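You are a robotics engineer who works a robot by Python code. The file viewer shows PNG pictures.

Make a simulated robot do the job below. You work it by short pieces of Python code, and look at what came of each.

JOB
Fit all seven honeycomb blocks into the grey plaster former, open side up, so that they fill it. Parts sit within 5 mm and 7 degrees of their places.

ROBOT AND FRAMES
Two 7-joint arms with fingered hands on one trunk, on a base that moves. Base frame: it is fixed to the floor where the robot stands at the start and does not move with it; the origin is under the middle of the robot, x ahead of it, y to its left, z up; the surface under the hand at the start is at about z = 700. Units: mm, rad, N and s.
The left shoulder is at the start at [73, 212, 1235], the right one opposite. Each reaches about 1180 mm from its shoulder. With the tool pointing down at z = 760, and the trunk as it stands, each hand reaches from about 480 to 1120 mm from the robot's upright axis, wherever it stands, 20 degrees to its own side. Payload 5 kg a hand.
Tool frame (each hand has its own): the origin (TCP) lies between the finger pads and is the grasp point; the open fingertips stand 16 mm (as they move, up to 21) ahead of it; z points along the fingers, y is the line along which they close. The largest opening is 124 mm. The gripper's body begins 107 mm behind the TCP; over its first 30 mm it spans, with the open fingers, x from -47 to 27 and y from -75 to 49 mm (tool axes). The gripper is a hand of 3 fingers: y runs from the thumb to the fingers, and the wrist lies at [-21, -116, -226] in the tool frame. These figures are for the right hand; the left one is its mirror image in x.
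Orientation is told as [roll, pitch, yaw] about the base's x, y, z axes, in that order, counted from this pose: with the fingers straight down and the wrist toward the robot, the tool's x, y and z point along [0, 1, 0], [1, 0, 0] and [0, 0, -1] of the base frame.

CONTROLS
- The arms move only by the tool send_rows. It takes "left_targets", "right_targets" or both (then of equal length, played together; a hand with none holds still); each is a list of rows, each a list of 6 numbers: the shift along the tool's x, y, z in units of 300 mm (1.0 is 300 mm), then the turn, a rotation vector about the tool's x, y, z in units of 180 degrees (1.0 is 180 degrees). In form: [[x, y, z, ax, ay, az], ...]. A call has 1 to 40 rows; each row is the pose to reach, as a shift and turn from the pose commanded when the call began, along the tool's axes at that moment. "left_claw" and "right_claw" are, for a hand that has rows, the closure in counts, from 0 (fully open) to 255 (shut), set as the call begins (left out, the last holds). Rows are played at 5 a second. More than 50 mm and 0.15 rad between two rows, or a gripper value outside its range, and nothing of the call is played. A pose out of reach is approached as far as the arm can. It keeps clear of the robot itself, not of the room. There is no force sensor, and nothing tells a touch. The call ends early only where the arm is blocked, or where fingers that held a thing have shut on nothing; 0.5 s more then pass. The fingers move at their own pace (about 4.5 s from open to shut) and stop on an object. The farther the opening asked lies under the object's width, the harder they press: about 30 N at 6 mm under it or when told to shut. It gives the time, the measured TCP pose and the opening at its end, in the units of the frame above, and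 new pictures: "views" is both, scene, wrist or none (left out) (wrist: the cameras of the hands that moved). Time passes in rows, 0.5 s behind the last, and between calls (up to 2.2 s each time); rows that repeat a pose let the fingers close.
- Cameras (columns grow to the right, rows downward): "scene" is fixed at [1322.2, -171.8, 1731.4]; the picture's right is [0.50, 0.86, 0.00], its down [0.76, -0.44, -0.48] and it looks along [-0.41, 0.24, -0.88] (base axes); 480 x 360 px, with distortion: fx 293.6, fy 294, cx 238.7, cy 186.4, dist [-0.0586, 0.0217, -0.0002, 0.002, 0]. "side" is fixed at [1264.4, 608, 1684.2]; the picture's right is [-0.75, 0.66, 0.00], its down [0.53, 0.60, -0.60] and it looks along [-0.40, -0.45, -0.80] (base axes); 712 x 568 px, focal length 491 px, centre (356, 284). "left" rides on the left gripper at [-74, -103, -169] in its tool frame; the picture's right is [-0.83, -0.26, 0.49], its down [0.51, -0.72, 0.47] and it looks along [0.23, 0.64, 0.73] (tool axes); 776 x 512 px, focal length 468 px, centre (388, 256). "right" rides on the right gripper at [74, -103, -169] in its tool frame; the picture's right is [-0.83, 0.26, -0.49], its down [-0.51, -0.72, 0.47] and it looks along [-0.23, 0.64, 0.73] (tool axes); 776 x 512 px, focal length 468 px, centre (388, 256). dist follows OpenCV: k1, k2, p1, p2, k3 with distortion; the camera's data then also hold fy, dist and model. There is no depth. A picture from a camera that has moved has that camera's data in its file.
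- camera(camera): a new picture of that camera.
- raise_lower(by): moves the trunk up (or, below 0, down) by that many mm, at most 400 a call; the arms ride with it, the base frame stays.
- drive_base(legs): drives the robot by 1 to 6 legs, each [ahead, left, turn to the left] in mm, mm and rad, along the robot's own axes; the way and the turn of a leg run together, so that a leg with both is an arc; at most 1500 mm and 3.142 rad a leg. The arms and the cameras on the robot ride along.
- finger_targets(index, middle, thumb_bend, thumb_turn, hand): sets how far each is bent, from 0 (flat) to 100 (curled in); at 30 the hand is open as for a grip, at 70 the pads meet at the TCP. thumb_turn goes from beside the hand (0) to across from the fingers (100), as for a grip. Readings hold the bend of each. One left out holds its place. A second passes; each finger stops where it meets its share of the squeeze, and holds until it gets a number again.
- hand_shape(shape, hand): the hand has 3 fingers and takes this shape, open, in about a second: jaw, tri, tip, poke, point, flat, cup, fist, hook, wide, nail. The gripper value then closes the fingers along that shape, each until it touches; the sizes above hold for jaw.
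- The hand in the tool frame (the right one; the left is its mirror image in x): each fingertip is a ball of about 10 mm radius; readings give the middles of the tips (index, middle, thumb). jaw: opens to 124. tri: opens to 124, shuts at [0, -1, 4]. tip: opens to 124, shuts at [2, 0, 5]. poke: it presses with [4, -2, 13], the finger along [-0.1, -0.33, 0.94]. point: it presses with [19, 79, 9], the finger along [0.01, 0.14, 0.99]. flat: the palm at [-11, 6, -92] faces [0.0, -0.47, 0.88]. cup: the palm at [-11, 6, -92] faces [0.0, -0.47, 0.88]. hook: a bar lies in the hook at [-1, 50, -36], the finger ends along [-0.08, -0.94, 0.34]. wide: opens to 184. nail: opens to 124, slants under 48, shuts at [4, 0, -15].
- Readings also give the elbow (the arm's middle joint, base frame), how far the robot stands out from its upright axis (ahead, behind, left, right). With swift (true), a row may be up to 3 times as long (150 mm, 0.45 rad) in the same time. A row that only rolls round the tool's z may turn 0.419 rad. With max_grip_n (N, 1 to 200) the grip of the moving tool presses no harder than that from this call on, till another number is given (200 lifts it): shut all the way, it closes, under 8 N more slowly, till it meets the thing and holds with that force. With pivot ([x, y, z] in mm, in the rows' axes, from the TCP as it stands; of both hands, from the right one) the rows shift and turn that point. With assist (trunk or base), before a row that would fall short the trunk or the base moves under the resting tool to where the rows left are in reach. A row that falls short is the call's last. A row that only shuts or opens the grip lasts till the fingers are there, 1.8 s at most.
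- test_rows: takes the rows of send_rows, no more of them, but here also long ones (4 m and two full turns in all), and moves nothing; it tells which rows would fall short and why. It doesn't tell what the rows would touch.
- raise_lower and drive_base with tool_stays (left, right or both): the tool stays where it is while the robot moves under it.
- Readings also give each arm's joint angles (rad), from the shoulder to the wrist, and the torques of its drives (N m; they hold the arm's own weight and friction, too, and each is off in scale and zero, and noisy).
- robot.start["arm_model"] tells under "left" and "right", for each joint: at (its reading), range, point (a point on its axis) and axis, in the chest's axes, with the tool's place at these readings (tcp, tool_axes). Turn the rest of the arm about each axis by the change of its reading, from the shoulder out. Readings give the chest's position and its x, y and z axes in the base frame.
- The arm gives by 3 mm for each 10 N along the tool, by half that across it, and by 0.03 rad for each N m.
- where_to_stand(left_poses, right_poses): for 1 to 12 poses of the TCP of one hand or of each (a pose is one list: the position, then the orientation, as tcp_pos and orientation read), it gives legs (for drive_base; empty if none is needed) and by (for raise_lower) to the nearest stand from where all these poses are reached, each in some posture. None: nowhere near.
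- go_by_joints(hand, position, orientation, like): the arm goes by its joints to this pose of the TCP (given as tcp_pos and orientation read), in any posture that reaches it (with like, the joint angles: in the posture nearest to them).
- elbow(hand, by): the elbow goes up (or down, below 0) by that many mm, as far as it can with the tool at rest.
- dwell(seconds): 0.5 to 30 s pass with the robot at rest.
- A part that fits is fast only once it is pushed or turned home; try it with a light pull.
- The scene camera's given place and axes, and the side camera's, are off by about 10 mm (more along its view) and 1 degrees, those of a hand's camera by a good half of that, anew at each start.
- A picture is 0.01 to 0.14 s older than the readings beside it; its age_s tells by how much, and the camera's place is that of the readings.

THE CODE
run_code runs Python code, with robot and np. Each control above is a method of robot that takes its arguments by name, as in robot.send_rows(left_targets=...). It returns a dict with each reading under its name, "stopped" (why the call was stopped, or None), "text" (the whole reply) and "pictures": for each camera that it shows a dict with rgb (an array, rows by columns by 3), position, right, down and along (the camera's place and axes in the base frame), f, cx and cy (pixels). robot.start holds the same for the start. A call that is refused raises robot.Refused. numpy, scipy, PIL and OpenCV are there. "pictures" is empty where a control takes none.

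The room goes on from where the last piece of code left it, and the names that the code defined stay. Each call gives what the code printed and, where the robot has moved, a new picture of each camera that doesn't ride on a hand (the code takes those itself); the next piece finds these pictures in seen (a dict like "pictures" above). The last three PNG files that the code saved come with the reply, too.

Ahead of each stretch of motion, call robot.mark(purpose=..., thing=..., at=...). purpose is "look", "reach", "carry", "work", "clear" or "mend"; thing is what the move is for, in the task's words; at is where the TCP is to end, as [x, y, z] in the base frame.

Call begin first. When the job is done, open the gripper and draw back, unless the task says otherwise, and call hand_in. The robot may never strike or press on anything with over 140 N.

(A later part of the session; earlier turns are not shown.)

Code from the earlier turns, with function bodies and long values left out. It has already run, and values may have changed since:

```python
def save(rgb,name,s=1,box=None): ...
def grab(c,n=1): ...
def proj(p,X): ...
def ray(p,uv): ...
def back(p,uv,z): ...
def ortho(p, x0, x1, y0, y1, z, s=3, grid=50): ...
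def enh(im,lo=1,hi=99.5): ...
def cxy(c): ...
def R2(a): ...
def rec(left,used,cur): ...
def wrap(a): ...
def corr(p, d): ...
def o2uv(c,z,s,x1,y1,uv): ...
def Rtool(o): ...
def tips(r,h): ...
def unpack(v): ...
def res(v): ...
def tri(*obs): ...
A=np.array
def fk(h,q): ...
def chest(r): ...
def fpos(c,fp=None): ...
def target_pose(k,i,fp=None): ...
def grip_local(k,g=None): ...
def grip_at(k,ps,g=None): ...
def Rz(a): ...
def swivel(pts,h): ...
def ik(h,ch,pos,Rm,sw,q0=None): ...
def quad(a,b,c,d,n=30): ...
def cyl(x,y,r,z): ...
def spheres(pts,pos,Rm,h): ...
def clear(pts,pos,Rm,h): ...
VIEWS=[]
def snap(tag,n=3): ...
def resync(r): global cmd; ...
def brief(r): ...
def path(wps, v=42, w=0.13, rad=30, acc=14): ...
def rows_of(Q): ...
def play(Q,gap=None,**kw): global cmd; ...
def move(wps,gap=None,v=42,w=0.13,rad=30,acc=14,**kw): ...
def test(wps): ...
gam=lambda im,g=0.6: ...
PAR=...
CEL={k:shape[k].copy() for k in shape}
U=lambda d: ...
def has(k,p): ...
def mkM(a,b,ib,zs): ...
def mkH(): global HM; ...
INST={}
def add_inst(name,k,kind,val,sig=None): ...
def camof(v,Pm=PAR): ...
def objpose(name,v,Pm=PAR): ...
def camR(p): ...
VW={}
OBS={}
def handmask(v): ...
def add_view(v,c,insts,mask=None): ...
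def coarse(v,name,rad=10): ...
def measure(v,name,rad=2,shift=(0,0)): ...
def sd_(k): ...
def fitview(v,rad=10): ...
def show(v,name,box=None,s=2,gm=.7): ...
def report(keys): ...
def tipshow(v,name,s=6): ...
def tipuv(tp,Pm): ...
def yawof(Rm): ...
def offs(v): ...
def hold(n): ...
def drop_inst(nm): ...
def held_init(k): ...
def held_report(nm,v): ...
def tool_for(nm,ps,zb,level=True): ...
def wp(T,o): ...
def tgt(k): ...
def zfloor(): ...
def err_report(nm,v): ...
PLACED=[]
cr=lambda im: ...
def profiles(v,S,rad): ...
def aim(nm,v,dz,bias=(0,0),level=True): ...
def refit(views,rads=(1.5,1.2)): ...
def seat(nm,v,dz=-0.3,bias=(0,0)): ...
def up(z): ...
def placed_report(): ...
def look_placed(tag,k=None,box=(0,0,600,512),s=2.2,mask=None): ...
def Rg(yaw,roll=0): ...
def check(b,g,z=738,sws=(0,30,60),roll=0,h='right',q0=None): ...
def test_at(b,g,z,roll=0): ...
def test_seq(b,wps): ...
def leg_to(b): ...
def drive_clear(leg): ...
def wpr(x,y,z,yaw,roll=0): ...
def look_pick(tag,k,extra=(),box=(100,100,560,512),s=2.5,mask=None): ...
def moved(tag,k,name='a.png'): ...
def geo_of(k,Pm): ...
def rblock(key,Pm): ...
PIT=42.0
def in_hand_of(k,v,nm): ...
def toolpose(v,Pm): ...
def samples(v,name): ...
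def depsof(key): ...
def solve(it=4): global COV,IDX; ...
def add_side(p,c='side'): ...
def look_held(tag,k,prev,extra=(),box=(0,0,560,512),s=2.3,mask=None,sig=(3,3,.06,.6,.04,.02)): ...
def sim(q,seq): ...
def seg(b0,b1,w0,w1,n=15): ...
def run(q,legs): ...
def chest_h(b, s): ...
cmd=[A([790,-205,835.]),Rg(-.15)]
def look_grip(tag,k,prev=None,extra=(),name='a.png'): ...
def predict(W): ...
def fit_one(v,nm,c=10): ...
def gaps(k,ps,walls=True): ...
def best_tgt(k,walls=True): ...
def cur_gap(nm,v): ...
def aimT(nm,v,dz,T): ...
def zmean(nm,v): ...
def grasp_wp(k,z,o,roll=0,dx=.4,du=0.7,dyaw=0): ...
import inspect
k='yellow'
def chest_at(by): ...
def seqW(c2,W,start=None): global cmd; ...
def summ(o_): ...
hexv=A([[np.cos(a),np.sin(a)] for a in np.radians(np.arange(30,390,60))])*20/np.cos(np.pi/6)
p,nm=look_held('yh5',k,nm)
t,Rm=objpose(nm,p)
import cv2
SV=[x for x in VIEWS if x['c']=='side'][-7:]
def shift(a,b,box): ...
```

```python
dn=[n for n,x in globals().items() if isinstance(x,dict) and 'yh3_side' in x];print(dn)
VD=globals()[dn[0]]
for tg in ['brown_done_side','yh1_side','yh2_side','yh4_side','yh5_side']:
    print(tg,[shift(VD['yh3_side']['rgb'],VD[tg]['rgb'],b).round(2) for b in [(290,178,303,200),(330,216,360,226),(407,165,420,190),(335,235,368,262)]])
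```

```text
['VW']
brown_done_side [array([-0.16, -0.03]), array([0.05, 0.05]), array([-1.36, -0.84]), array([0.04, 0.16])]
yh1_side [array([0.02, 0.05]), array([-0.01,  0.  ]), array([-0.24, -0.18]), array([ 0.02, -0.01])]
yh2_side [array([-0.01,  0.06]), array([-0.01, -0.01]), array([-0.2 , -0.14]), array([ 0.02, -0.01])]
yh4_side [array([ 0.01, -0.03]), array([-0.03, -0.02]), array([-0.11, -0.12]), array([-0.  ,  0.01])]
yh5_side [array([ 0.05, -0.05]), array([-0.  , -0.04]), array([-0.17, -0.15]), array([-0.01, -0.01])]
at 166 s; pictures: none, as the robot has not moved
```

```python
o=offs(VW['yh3'])*.5+offs(VW['yh2'])*.5
Tm=tgt(k)+A([.4,-.4,0])
wl=A(wp(tool_for(nm,Tm,zfloor()+15),o));wc=A(up(cmd[0][2]));print(wl,wc)
w=wl.copy();w[4:]=wc[4:]+.55*(wl[4:]-wc[4:]);print(w)
if predict([w])>30:
    robot.mark(purpose='mend',thing='yellow honeycomb block',at=[float(x) for x in w[:3]])
    r=move([w],v=3,acc=1.5,w=.025)
    p,nm=look_held('yh6',k,nm)
    cur_gap(nm,p);print(zmean(nm,p))
```

```text
[ 483.799 -202.907  762.534    0.603    0.106   -0.014] [ 483.136 -202.253  755.135    0.59     0.015   -0.002]
[ 483.799 -202.907  762.534    0.603    0.065   -0.008]
predict [-0.32  0.04  1.4   2.08  1.41 -1.5  -0.93] sw 53 {'wall': 31}
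t 167.1 stopped None tcp [482.4, -202.9, 764.2] [0.062, -0.004, 0.606] cmd [ 483.8 -202.9  762.5] gap 32.6 tips [[1.1, 26.0, 5.4], [-11.9, -2.5, -71.4], [1.0, -27.2, 3.8]] bend [59.0, 100.0, 59.0, 100.0]
   q [-0.321, 0.037, 1.403, 2.087, 1.407, -1.503, -0.927] tq [-20.08, 10.01, 15.07, 10.4, 0.53, 1.23, -0.52] elbow [20.1, -103.1, 897.3] sw 54.0 chest [114.9, 302.3, 1239.8] {'wall': 33}
   EXTRA {"right joints allow a turn about the tool's z of": [0.524, -2.967]}
0.88 0.88 best [ 0.357 -0.479 -0.006 -0.171  0.037 -0.01 ]
   former [4.5 0. ] 17   black@brown_done [ 0.  -0.5] 41   blue@brown_done [0. 0.] 4
change in hand [ 0.331 -0.47  -0.006 -0.135  0.037 -0.01 ] sd [0.134 0.111 0.001 0.228 0.003 0.002] offs [-0.67   0.895  1.585 -0.004  0.003  0.002]
yh6_h cell errors [[1.16, -0.89, 15.36], [1.14, -0.65, 15.15], [0.92, -0.55, 15.32], [0.72, -0.68, 15.69]] yaw deg -0.33 tilt [-0.31  0.4 ]
  med {'yh6_h': 0.32, 'former': 1.17, 'black@brown_done': 1.38, 'blue@brown_done': 1.23}
gap now (blocks, all) (np.float64(0.45), np.float64(-0.07))
(np.float64(15.379067879557624), np.float64(0.5087846301036096))
at 167 s; pictures: scene, side, a.png
```

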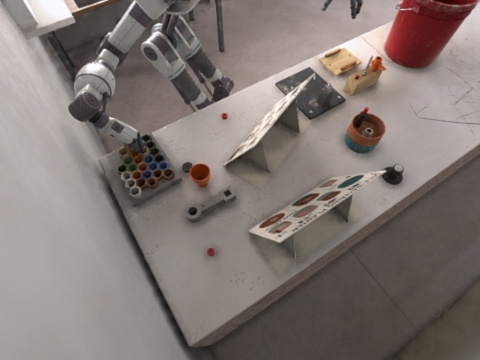

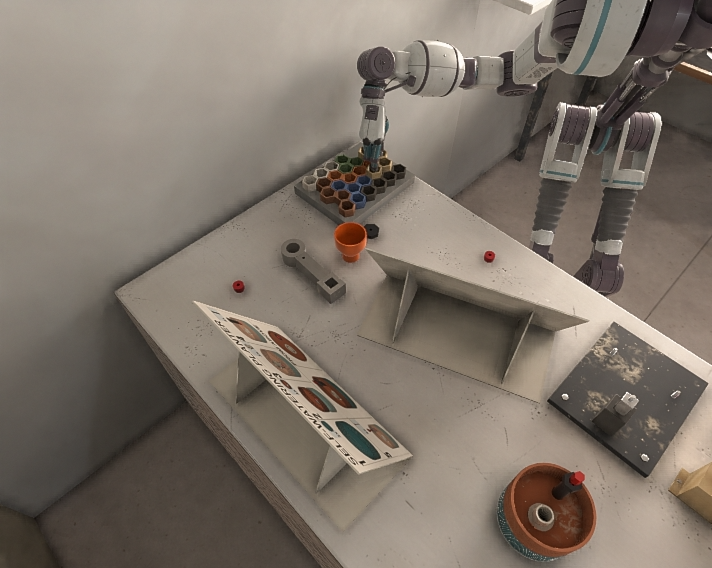

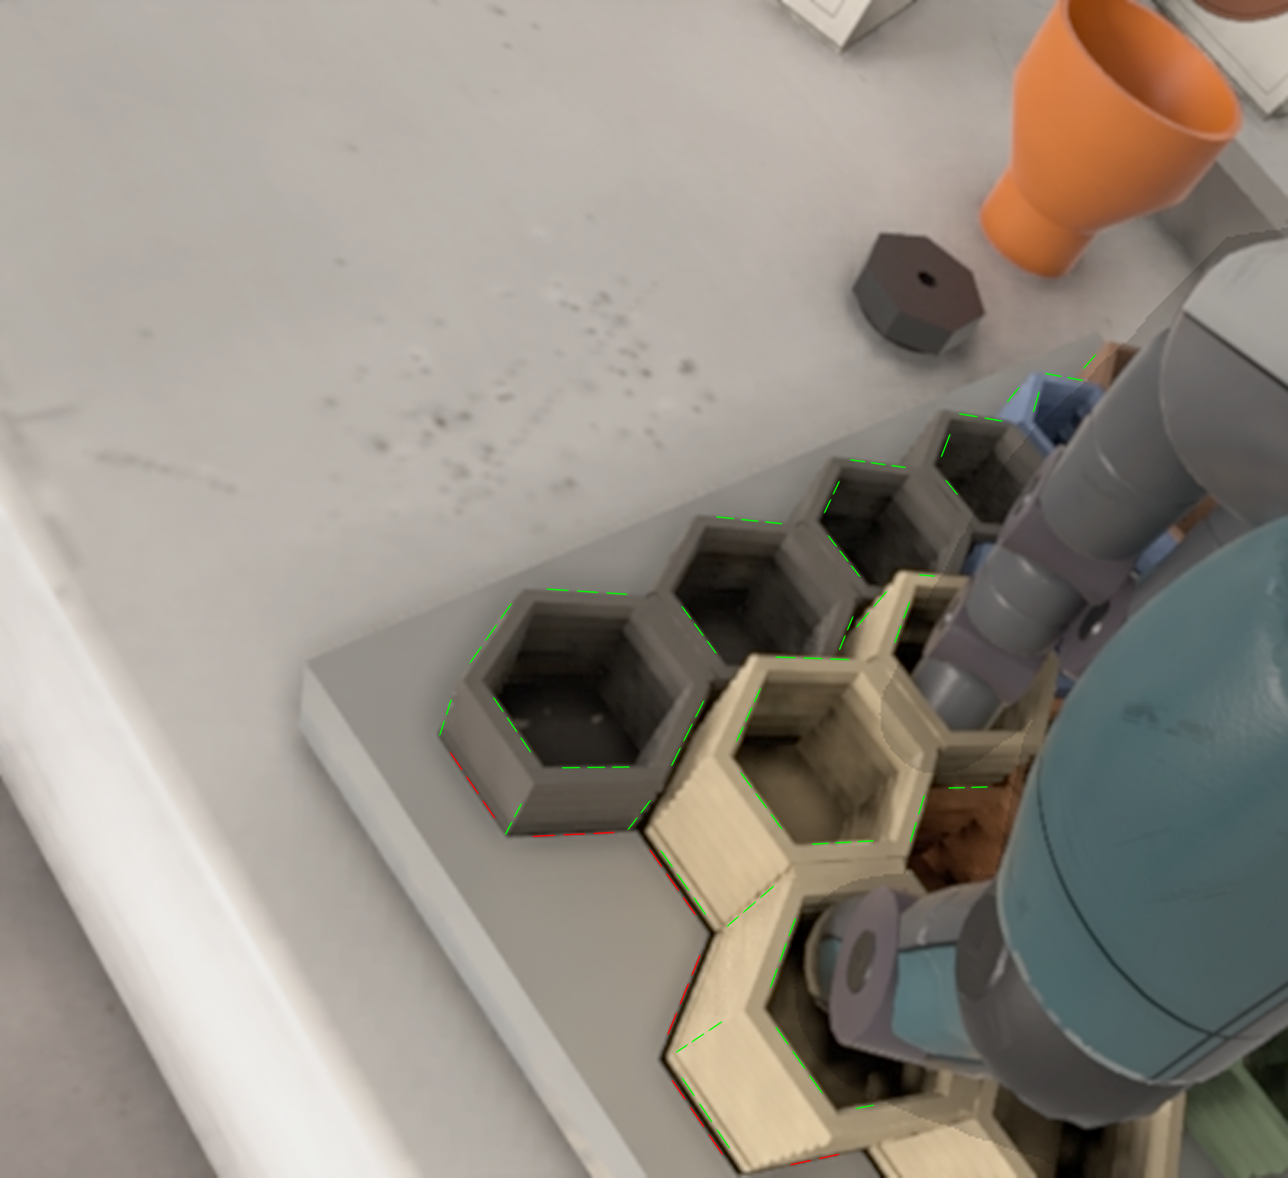

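```python
for i,n2 in enumerate(PLACED):
    if INST[n2][0] in('black','blue','orange'):
        n3=INST[n2][0]+'@yh7';add_inst(n3,INST[n2][0],'in',PAR['o:'+n2],[1,1,.02]);PLACED[i]=n3
        for tg in ('yh4','yh5','yh6'): OBS.pop((tg,n2),None)
solve(2);refit([p]);err_report(nm,p)
wc=A(up(cmd[0][2]))
wa=wc+A([-1.05,1.3,0,.003,0,0]);wb=wa+A([0,0,-4.5,0,0,0])
Q=A([wc*.4+wa*.6,wa,wa*.8+wb*.2,wa*.35+wb*.65,wb])
robot.mark(purpose='carry',thing='yellow honeycomb block',at=[float(wb[0]),float(wb[1]),748])
r=play(Q)
p,nm=look_held('yh7',k,nm)
cur_gap(nm,p);print(zmean(nm,p))
```

```text
yh6_h cell errors [[1.56, -0.74, 14.72], [1.54, -0.49, 14.46], [1.31, -0.38, 14.57], [1.11, -0.52, 14.95]] yaw deg -0.34 tilt [-0.38  0.36]
t 168.4 stopped None tcp [481.9, -201.1, 760.4] [0.062, -0.003, 0.606] cmd [ 482.7 -201.6  758. ] gap 32.5 tips [[1.1, 26.0, 5.4], [-11.9, -2.5, -71.4], [0.8, -27.1, 3.4]] bend [59.0, 100.0, 59.0, 100.0]
   q [-0.319, 0.031, 1.396, 2.087, 1.401, -1.497, -0.932] tq [-19.21, 9.92, 14.7, 10.15, 0.6, 1.44, -0.53] elbow [17.0, -101.4, 897.3] sw 54.0 chest [114.8, 302.4, 1239.8] {'wall': 35}
   EXTRA {"right joints allow a turn about the tool's z of": [0.524, -2.967]}
0.75 0.75 0.75 0.45 0.91 best [ 0.036  0.265  0.002 -0.046 -0.056  0.004]
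   former [-0.5  0. ] 17   black@yh7 [ 1.  -0.5] 41   orange@yh7 [-5. -5.] 6
change in hand [ 0.062  0.262  0.003 -0.078 -0.056  0.003] sd [0.186 0.123 0.002 0.275 0.005 0.005] offs [-0.721  1.084  2.828 -0.003  0.003 -0.001]
yh7_h cell errors [[1.07, -0.91, 11.9], [1.08, -0.78, 10.64], [0.9, -0.66, 12.04], [0.71, -0.69, 14.72]] yaw deg -0.18 tilt [-1.96  3.08]
  med {'yh7_h': 0.59, 'former': 0.37, 'black@yh7': 0.79}
gap now (blocks, all) (np.float64(1.06), np.float64(-0.19))
(np.float64(12.324313001067821), np.float64(3.6497249205163125))
at 168 s; pictures: scene, side, a.png
```

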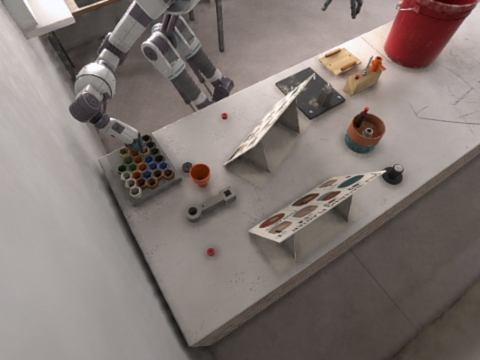

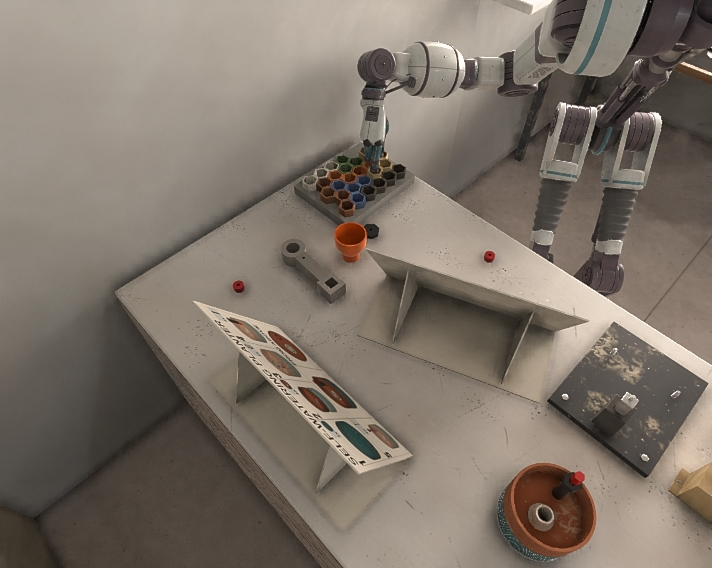

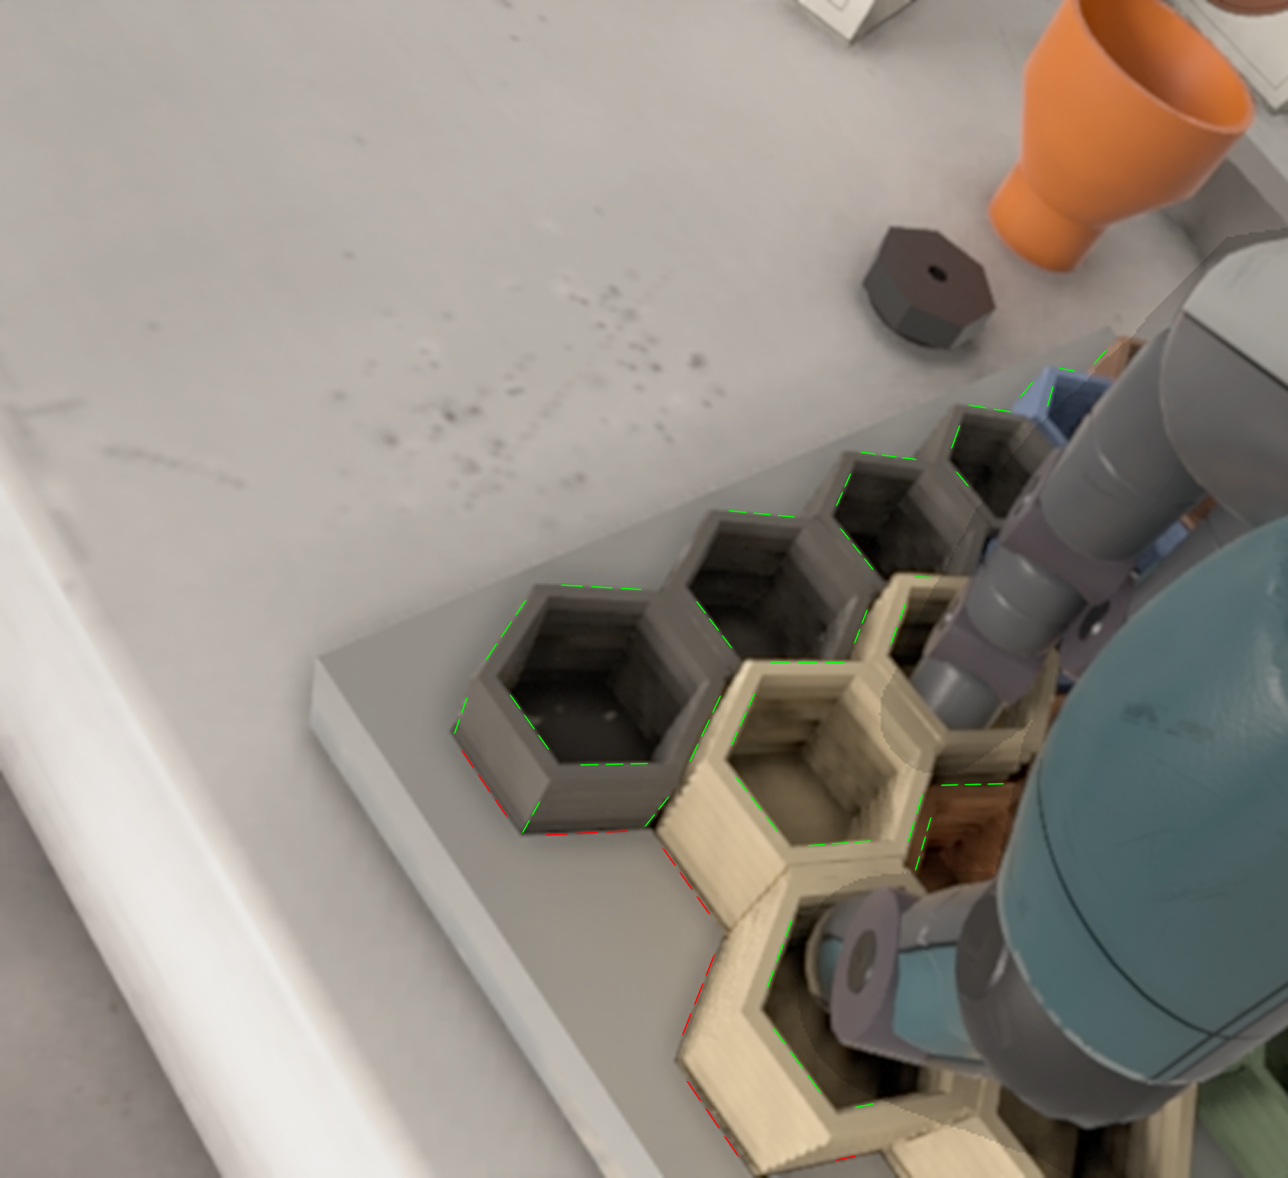

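```python
OBS.pop(('yh7','orange@yh7'),None)
wc=A(up(cmd[0][2]))
wa=wc+A([-.8,1.1,3.4,0,0,0])
Q=A([wc+A([-.1,.15,1.5,0,0,0]),wc+A([-.45,.6,3,0,0,0]),wa])
robot.mark(purpose='mend',thing='yellow honeycomb block',at=[float(x) for x in wa[:3]])
r=play(Q)
p,nm=look_held('yh8',k,nm)
cur_gap(nm,p);print(zmean(nm,p))
show(p,'b.png',(260,330,620,512),4)
```

```text
t 169.2 stopped None tcp [481.4, -200.7, 763.9] [0.062, -0.003, 0.606] cmd [ 481.9 -200.5  761.4] gap 32.6 tips [[1.1, 26.0, 5.4], [-11.9, -2.5, -71.4], [0.1, -27.0, 3.3]] bend [59.0, 100.0, 59.0, 100.0]
   q [-0.323, 0.031, 1.4, 2.093, 1.405, -1.501, -0.929] tq [-19.6, 10.24, 14.49, 11.12, 1.28, 0.82, -0.38] elbow [18.3, -100.6, 897.2] sw 54.0 chest [116.2, 300.8, 1238.8] {'wall': 34}
   EXTRA {"right joints allow a turn about the tool's z of": [0.524, -2.967]}
0.87 0.86 best [ 0.264 -0.059  0.021 -0.331  0.042 -0.005]
   former [ 1.  -0.5] 17   black@yh7 [1. 0.] 41   orange@yh7 [0. 0.] 5
change in hand [ 0.252 -0.069  0.021 -0.314  0.042 -0.004] sd [0.132 0.111 0.001 0.23  0.003 0.002] offs [-0.815 -0.113  1.918 -0.005  0.004 -0.002]
yh8_h cell errors [[-0.33, 0.43, 14.22], [-0.27, -0.29, 13.71], [0.37, -0.58, 14.13], [0.95, -0.17, 15.08]] yaw deg 0.98 tilt [-0.8   1.01]
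  med {'yh8_h': 0.42, 'former': 0.34, 'black@yh7': 0.42, 'orange@yh7': 0.72}
gap now (blocks, all) (np.float64(1.37), np.float64(0.08))
(np.float64(14.283383598061278), np.float64(1.2856024213714434))
at 169 s; pictures: scene, side, a.png, b.png
```

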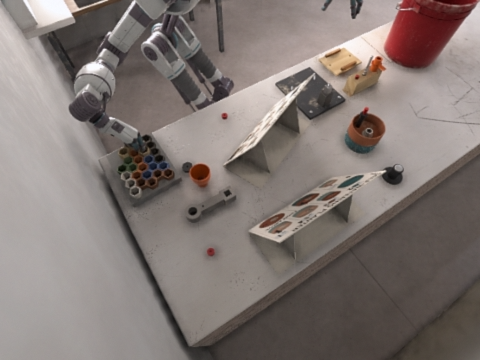

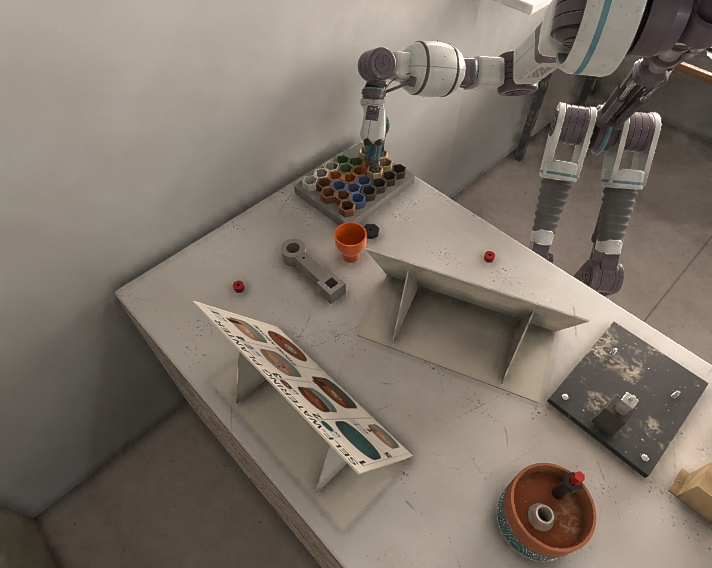

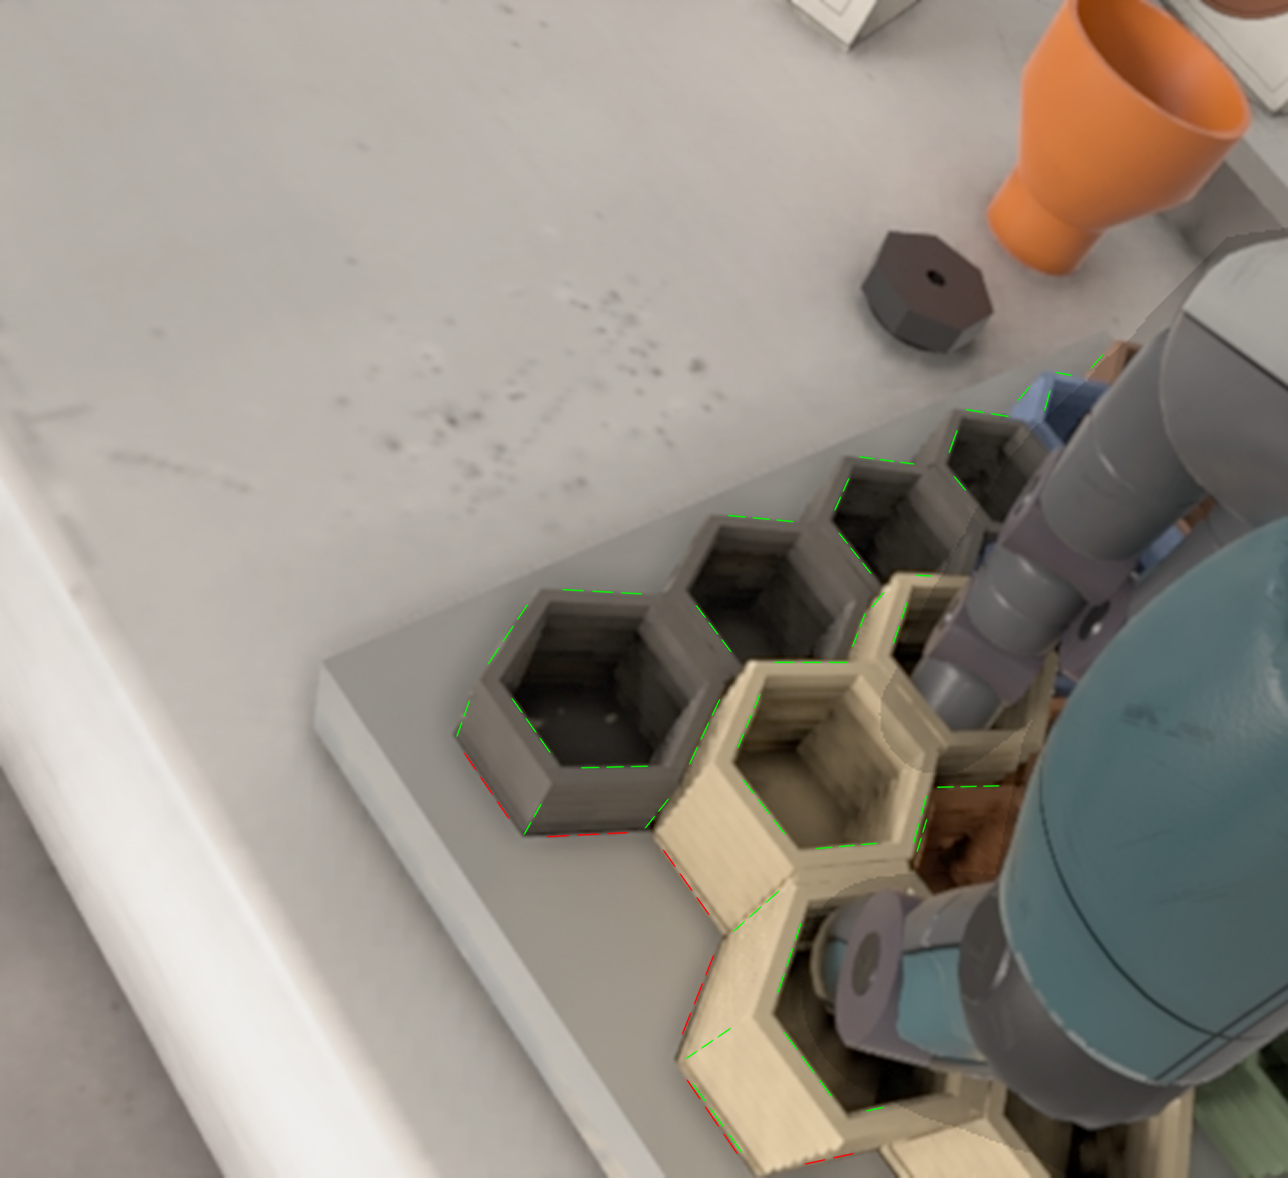

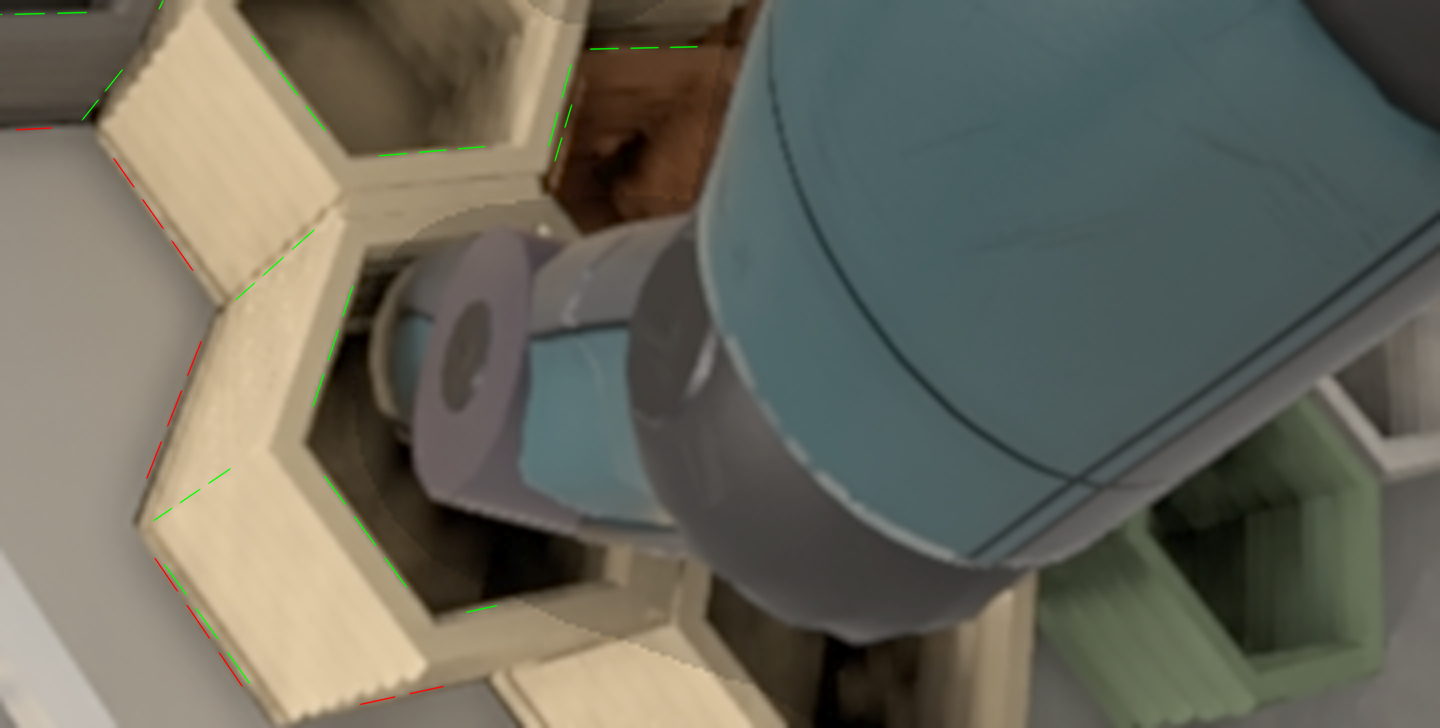

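```python
wc=A(up(cmd[0][2]))
wa=wc+A([0,0,2.4,-.01,0,0])
r=play(A([wc*.5+wa*.5,wa]))
p,nm=look_held('yh9',k,nm)
cur_gap(nm,p);print(zmean(nm,p))
show(p,'b.png',(260,330,620,512),4)
```

```text
t 169.9 stopped None tcp [480.1, -200.7, 765.2] [0.063, -0.003, 0.592] cmd [ 481.9 -200.5  763.8] gap 32.3 tips [[1.1, 26.0, 5.4], [-11.9, -2.5, -71.4], [-1.3, -26.3, 3.5]] bend [59.0, 100.0, 59.0, 100.0]
   q [-0.323, 0.03, 1.403, 2.098, 1.403, -1.497, -0.916] tq [-19.75, 10.09, 14.37, 11.55, 1.48, 0.63, -0.35] elbow [12.9, -101.7, 895.6] sw 54.0 chest [116.5, 300.5, 1238.8] {'wall': 35}
   EXTRA {"right joints allow a turn about the tool's z of": [0.524, -2.967]}
0.85 0.84 best [-0.271  0.12   0.018  0.28   0.046 -0.002]
   former [1.5 1.5] 15   black@yh7 [-1.  1.] 41   blue@yh7 [0. 0.] 4
change in hand [-0.248  0.11   0.018  0.235  0.046 -0.002] sd [0.127 0.112 0.001 0.209 0.003 0.002] offs [-0.544 -0.382  1.246 -0.003  0.003 -0.002]
yh9_h cell errors [[-0.97, 1.32, 16.38], [-0.88, 0.29, 16.71], [0.05, -0.13, 16.0], [0.88, 0.47, 14.98]] yaw deg 1.4 tilt [ 0.58 -1.31]
  med {'yh9_h': 0.39, 'former': 0.35, 'black@yh7': 0.77, 'blue@yh7': 0.32}
gap now (blocks, all) (np.float64(0.45), np.float64(-0.16))
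(np.float64(16.018119411754924), np.float64(1.4337322791440188))
at 170 s; pictures: scene, side, a.png, b.png
```

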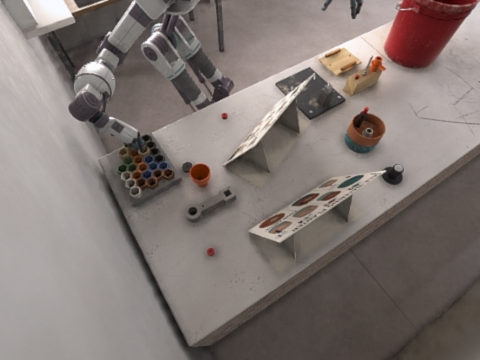

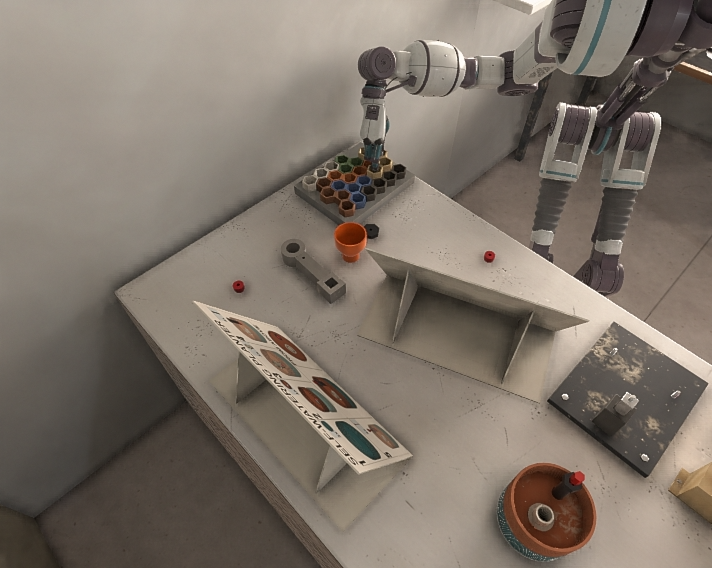

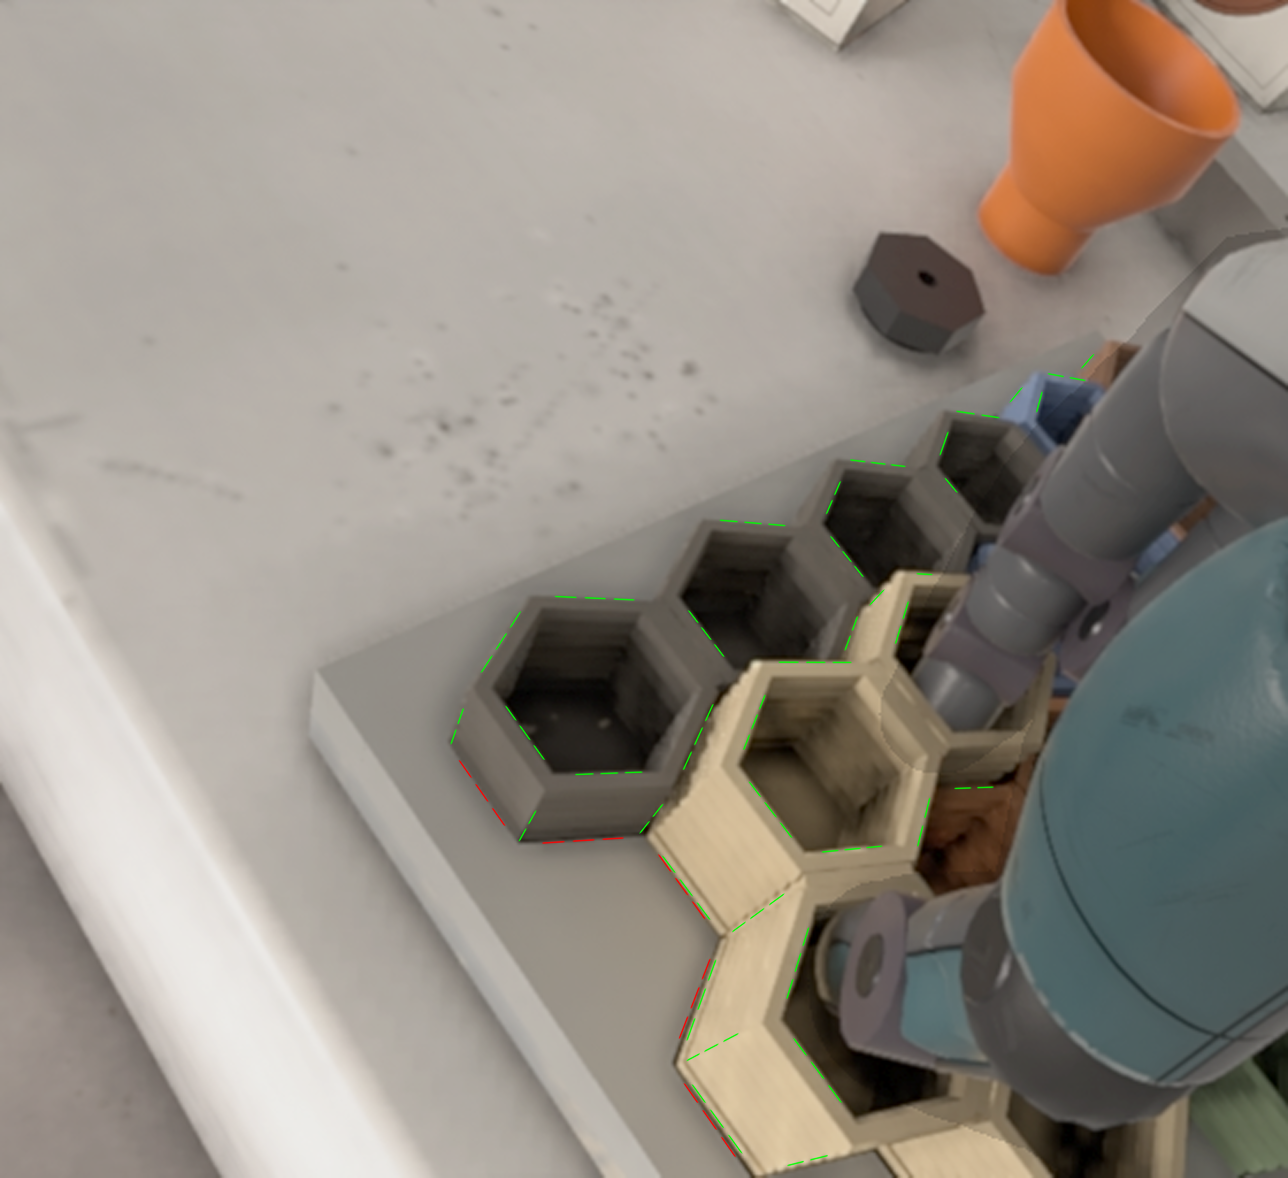

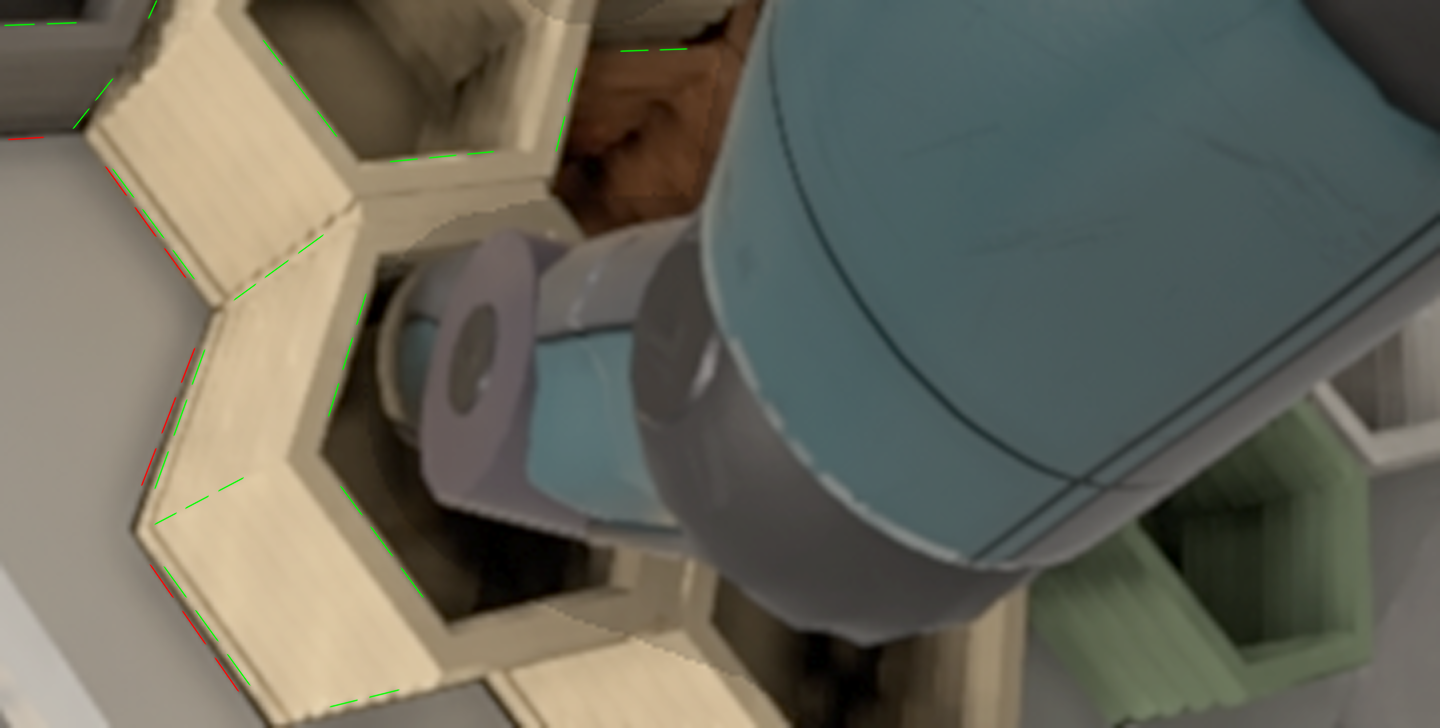

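```python
wc=A(up(cmd[0][2]))
Q=A([wc+A(d_) for d_ in [[.45,-.1,-.1,-.006,-.008,0],[.8,-.2,-.5,-.010,-.016,0],[.8,-.2,-1.6,-.010,-.023,0],[.8,-.2,-3.4,-.010,-.027,0],[.8,-.2,-5.2,-.010,-.028,0],[.8,-.2,-6,-.010,-.028,0]]])
robot.mark(purpose='carry',thing='yellow honeycomb block',at=[float(Q[-1][0]),float(Q[-1][1]),748])
r=play(Q)
p,nm=look_held('yh10',k,nm)
cur_gap(nm,p);print(zmean(nm,p))
```

```text
t 171.4 stopped None tcp [480.6, -200.0, 759.1] [0.036, -0.007, 0.588] cmd [ 482.7 -200.7  757.8] gap 32.3 tips [[1.1, 26.0, 5.4], [-11.9, -2.5, -71.4], [-1.3, -26.3, 3.5]] bend [59.0, 100.0, 59.0, 100.0]
   q [-0.318, 0.012, 1.398, 2.107, 1.381, -1.475, -0.934] tq [-19.03, 9.55, 13.96, 11.11, 1.34, 0.96, -0.37] elbow [13.1, -96.1, 893.7] sw 54.0 chest [116.3, 300.7, 1238.8] {'wall': 40}
   EXTRA {"right joints allow a turn about the tool's z of": [0.524, -2.967]}
0.85 0.85 best [-0.023  0.044  0.005 -0.137  0.009 -0.   ]
   former [0.5 1.5] 15   black@yh7 [-1.  1.] 46   orange@yh7 [-4.  -0.5] 6
change in hand [-0.001  0.036  0.005 -0.16   0.009 -0.001] sd [0.171 0.12  0.002 0.241 0.004 0.003] offs [-1.482  0.662  1.83   0.001  0.002  0.   ]
yh10_h cell errors [[-0.48, 1.57, 10.94], [-0.4, 0.64, 10.78], [0.45, 0.25, 10.27], [1.21, 0.79, 9.92]] yaw deg 1.27 tilt [-0.16 -0.69]
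  med {'yh10_h': 0.33, 'former': 0.57, 'black@yh7': 1.08, 'orange@yh7': 1.44, 'blue@yh7': 0.12}
gap now (blocks, all) (np.float64(0.6), np.float64(0.38))
(np.float64(10.476759579804707), np.float64(0.7069697033692199))
at 171 s; pictures: scene, side, a.png
```

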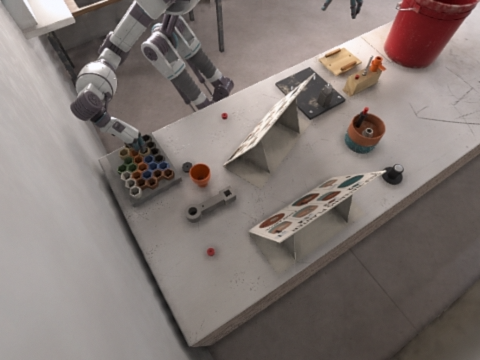

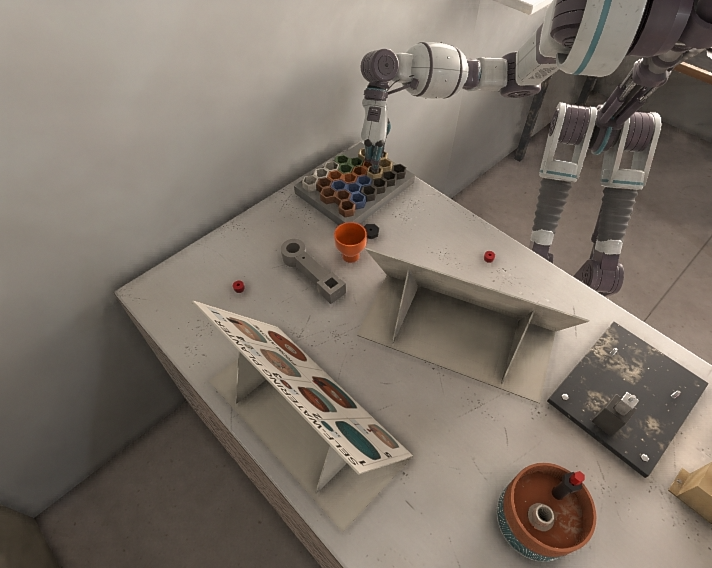

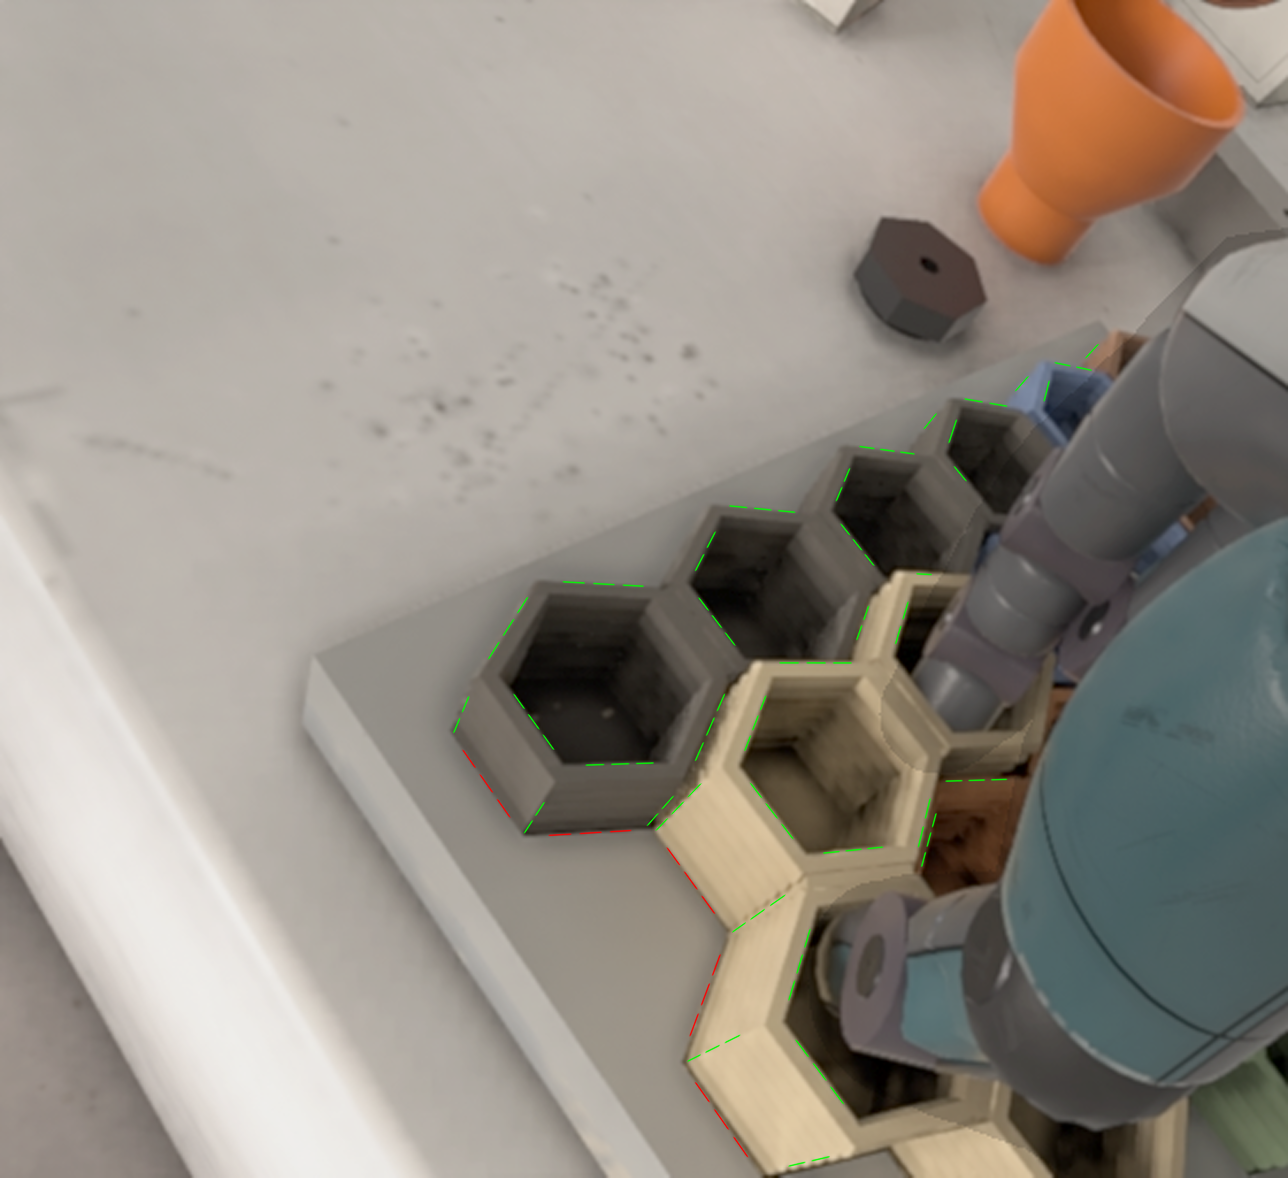

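```python
OBS.pop(('yh10','orange@yh7'),None)
w=seat(nm,p,dz=0,bias=(0.1,.5));w[4]-=.008;print(A(w))
r=move([w],v=4,acc=2)
p,nm=look_held('yh11',k,nm)
cur_gap(nm,p);print(zmean(nm,p))
```

```text
[ 482.681 -200.9    747.358    0.571    0.029   -0.008]
t 172.7 stopped None tcp [481.9, -199.8, 748.6] [0.026, -0.004, 0.569] cmd [ 482.7 -200.9  747.4] gap 32.3 tips [[1.1, 26.0, 5.4], [-11.9, -2.5, -71.4], [-1.3, -26.3, 3.5]] bend [59.0, 100.0, 60.0, 100.0]
   q [-0.3, -0.002, 1.391, 2.103, 1.349, -1.463, -0.941] tq [-21.67, 9.79, 14.21, 11.62, 1.37, 0.93, -0.3] elbow [11.3, -83.2, 888.5] sw 53.0 chest [116.3, 300.9, 1238.6] {'wall': 44}
   EXTRA {"right joints allow a turn about the tool's z of": [0.349, -2.967]}
0.83 0.83 best [-0.254  0.135  0.001  0.377  0.005  0.008]
   former [0. 0.] 15   black@yh7 [-0.5  0.5] 51   orange@yh7 [0. 0.] 4   blue@yh7 [0. 0.] 4
change in hand [-0.242  0.133  0.001  0.366  0.005  0.008] sd [0.161 0.122 0.002 0.238 0.005 0.003] offs [-0.72   0.631  1.498 -0.003  0.003 -0.002]
yh11_h cell errors [[0.05, 0.39, 0.07], [0.07, 0.14, 0.23], [0.3, 0.03, 0.28], [0.51, 0.17, 0.17]] yaw deg 0.35 tilt [ 0.22 -0.03]
  med {'yh11_h': 0.55, 'former': 0.6, 'black@yh7': 0.99, 'orange@yh7': 0.2, 'blue@yh7': 0.2}
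gap now (blocks, all) (np.float64(1.48), np.float64(0.76))
(np.float64(0.1887079766493116), np.float64(0.2255065974317827))
at 173 s; pictures: scene, side, a.png
```

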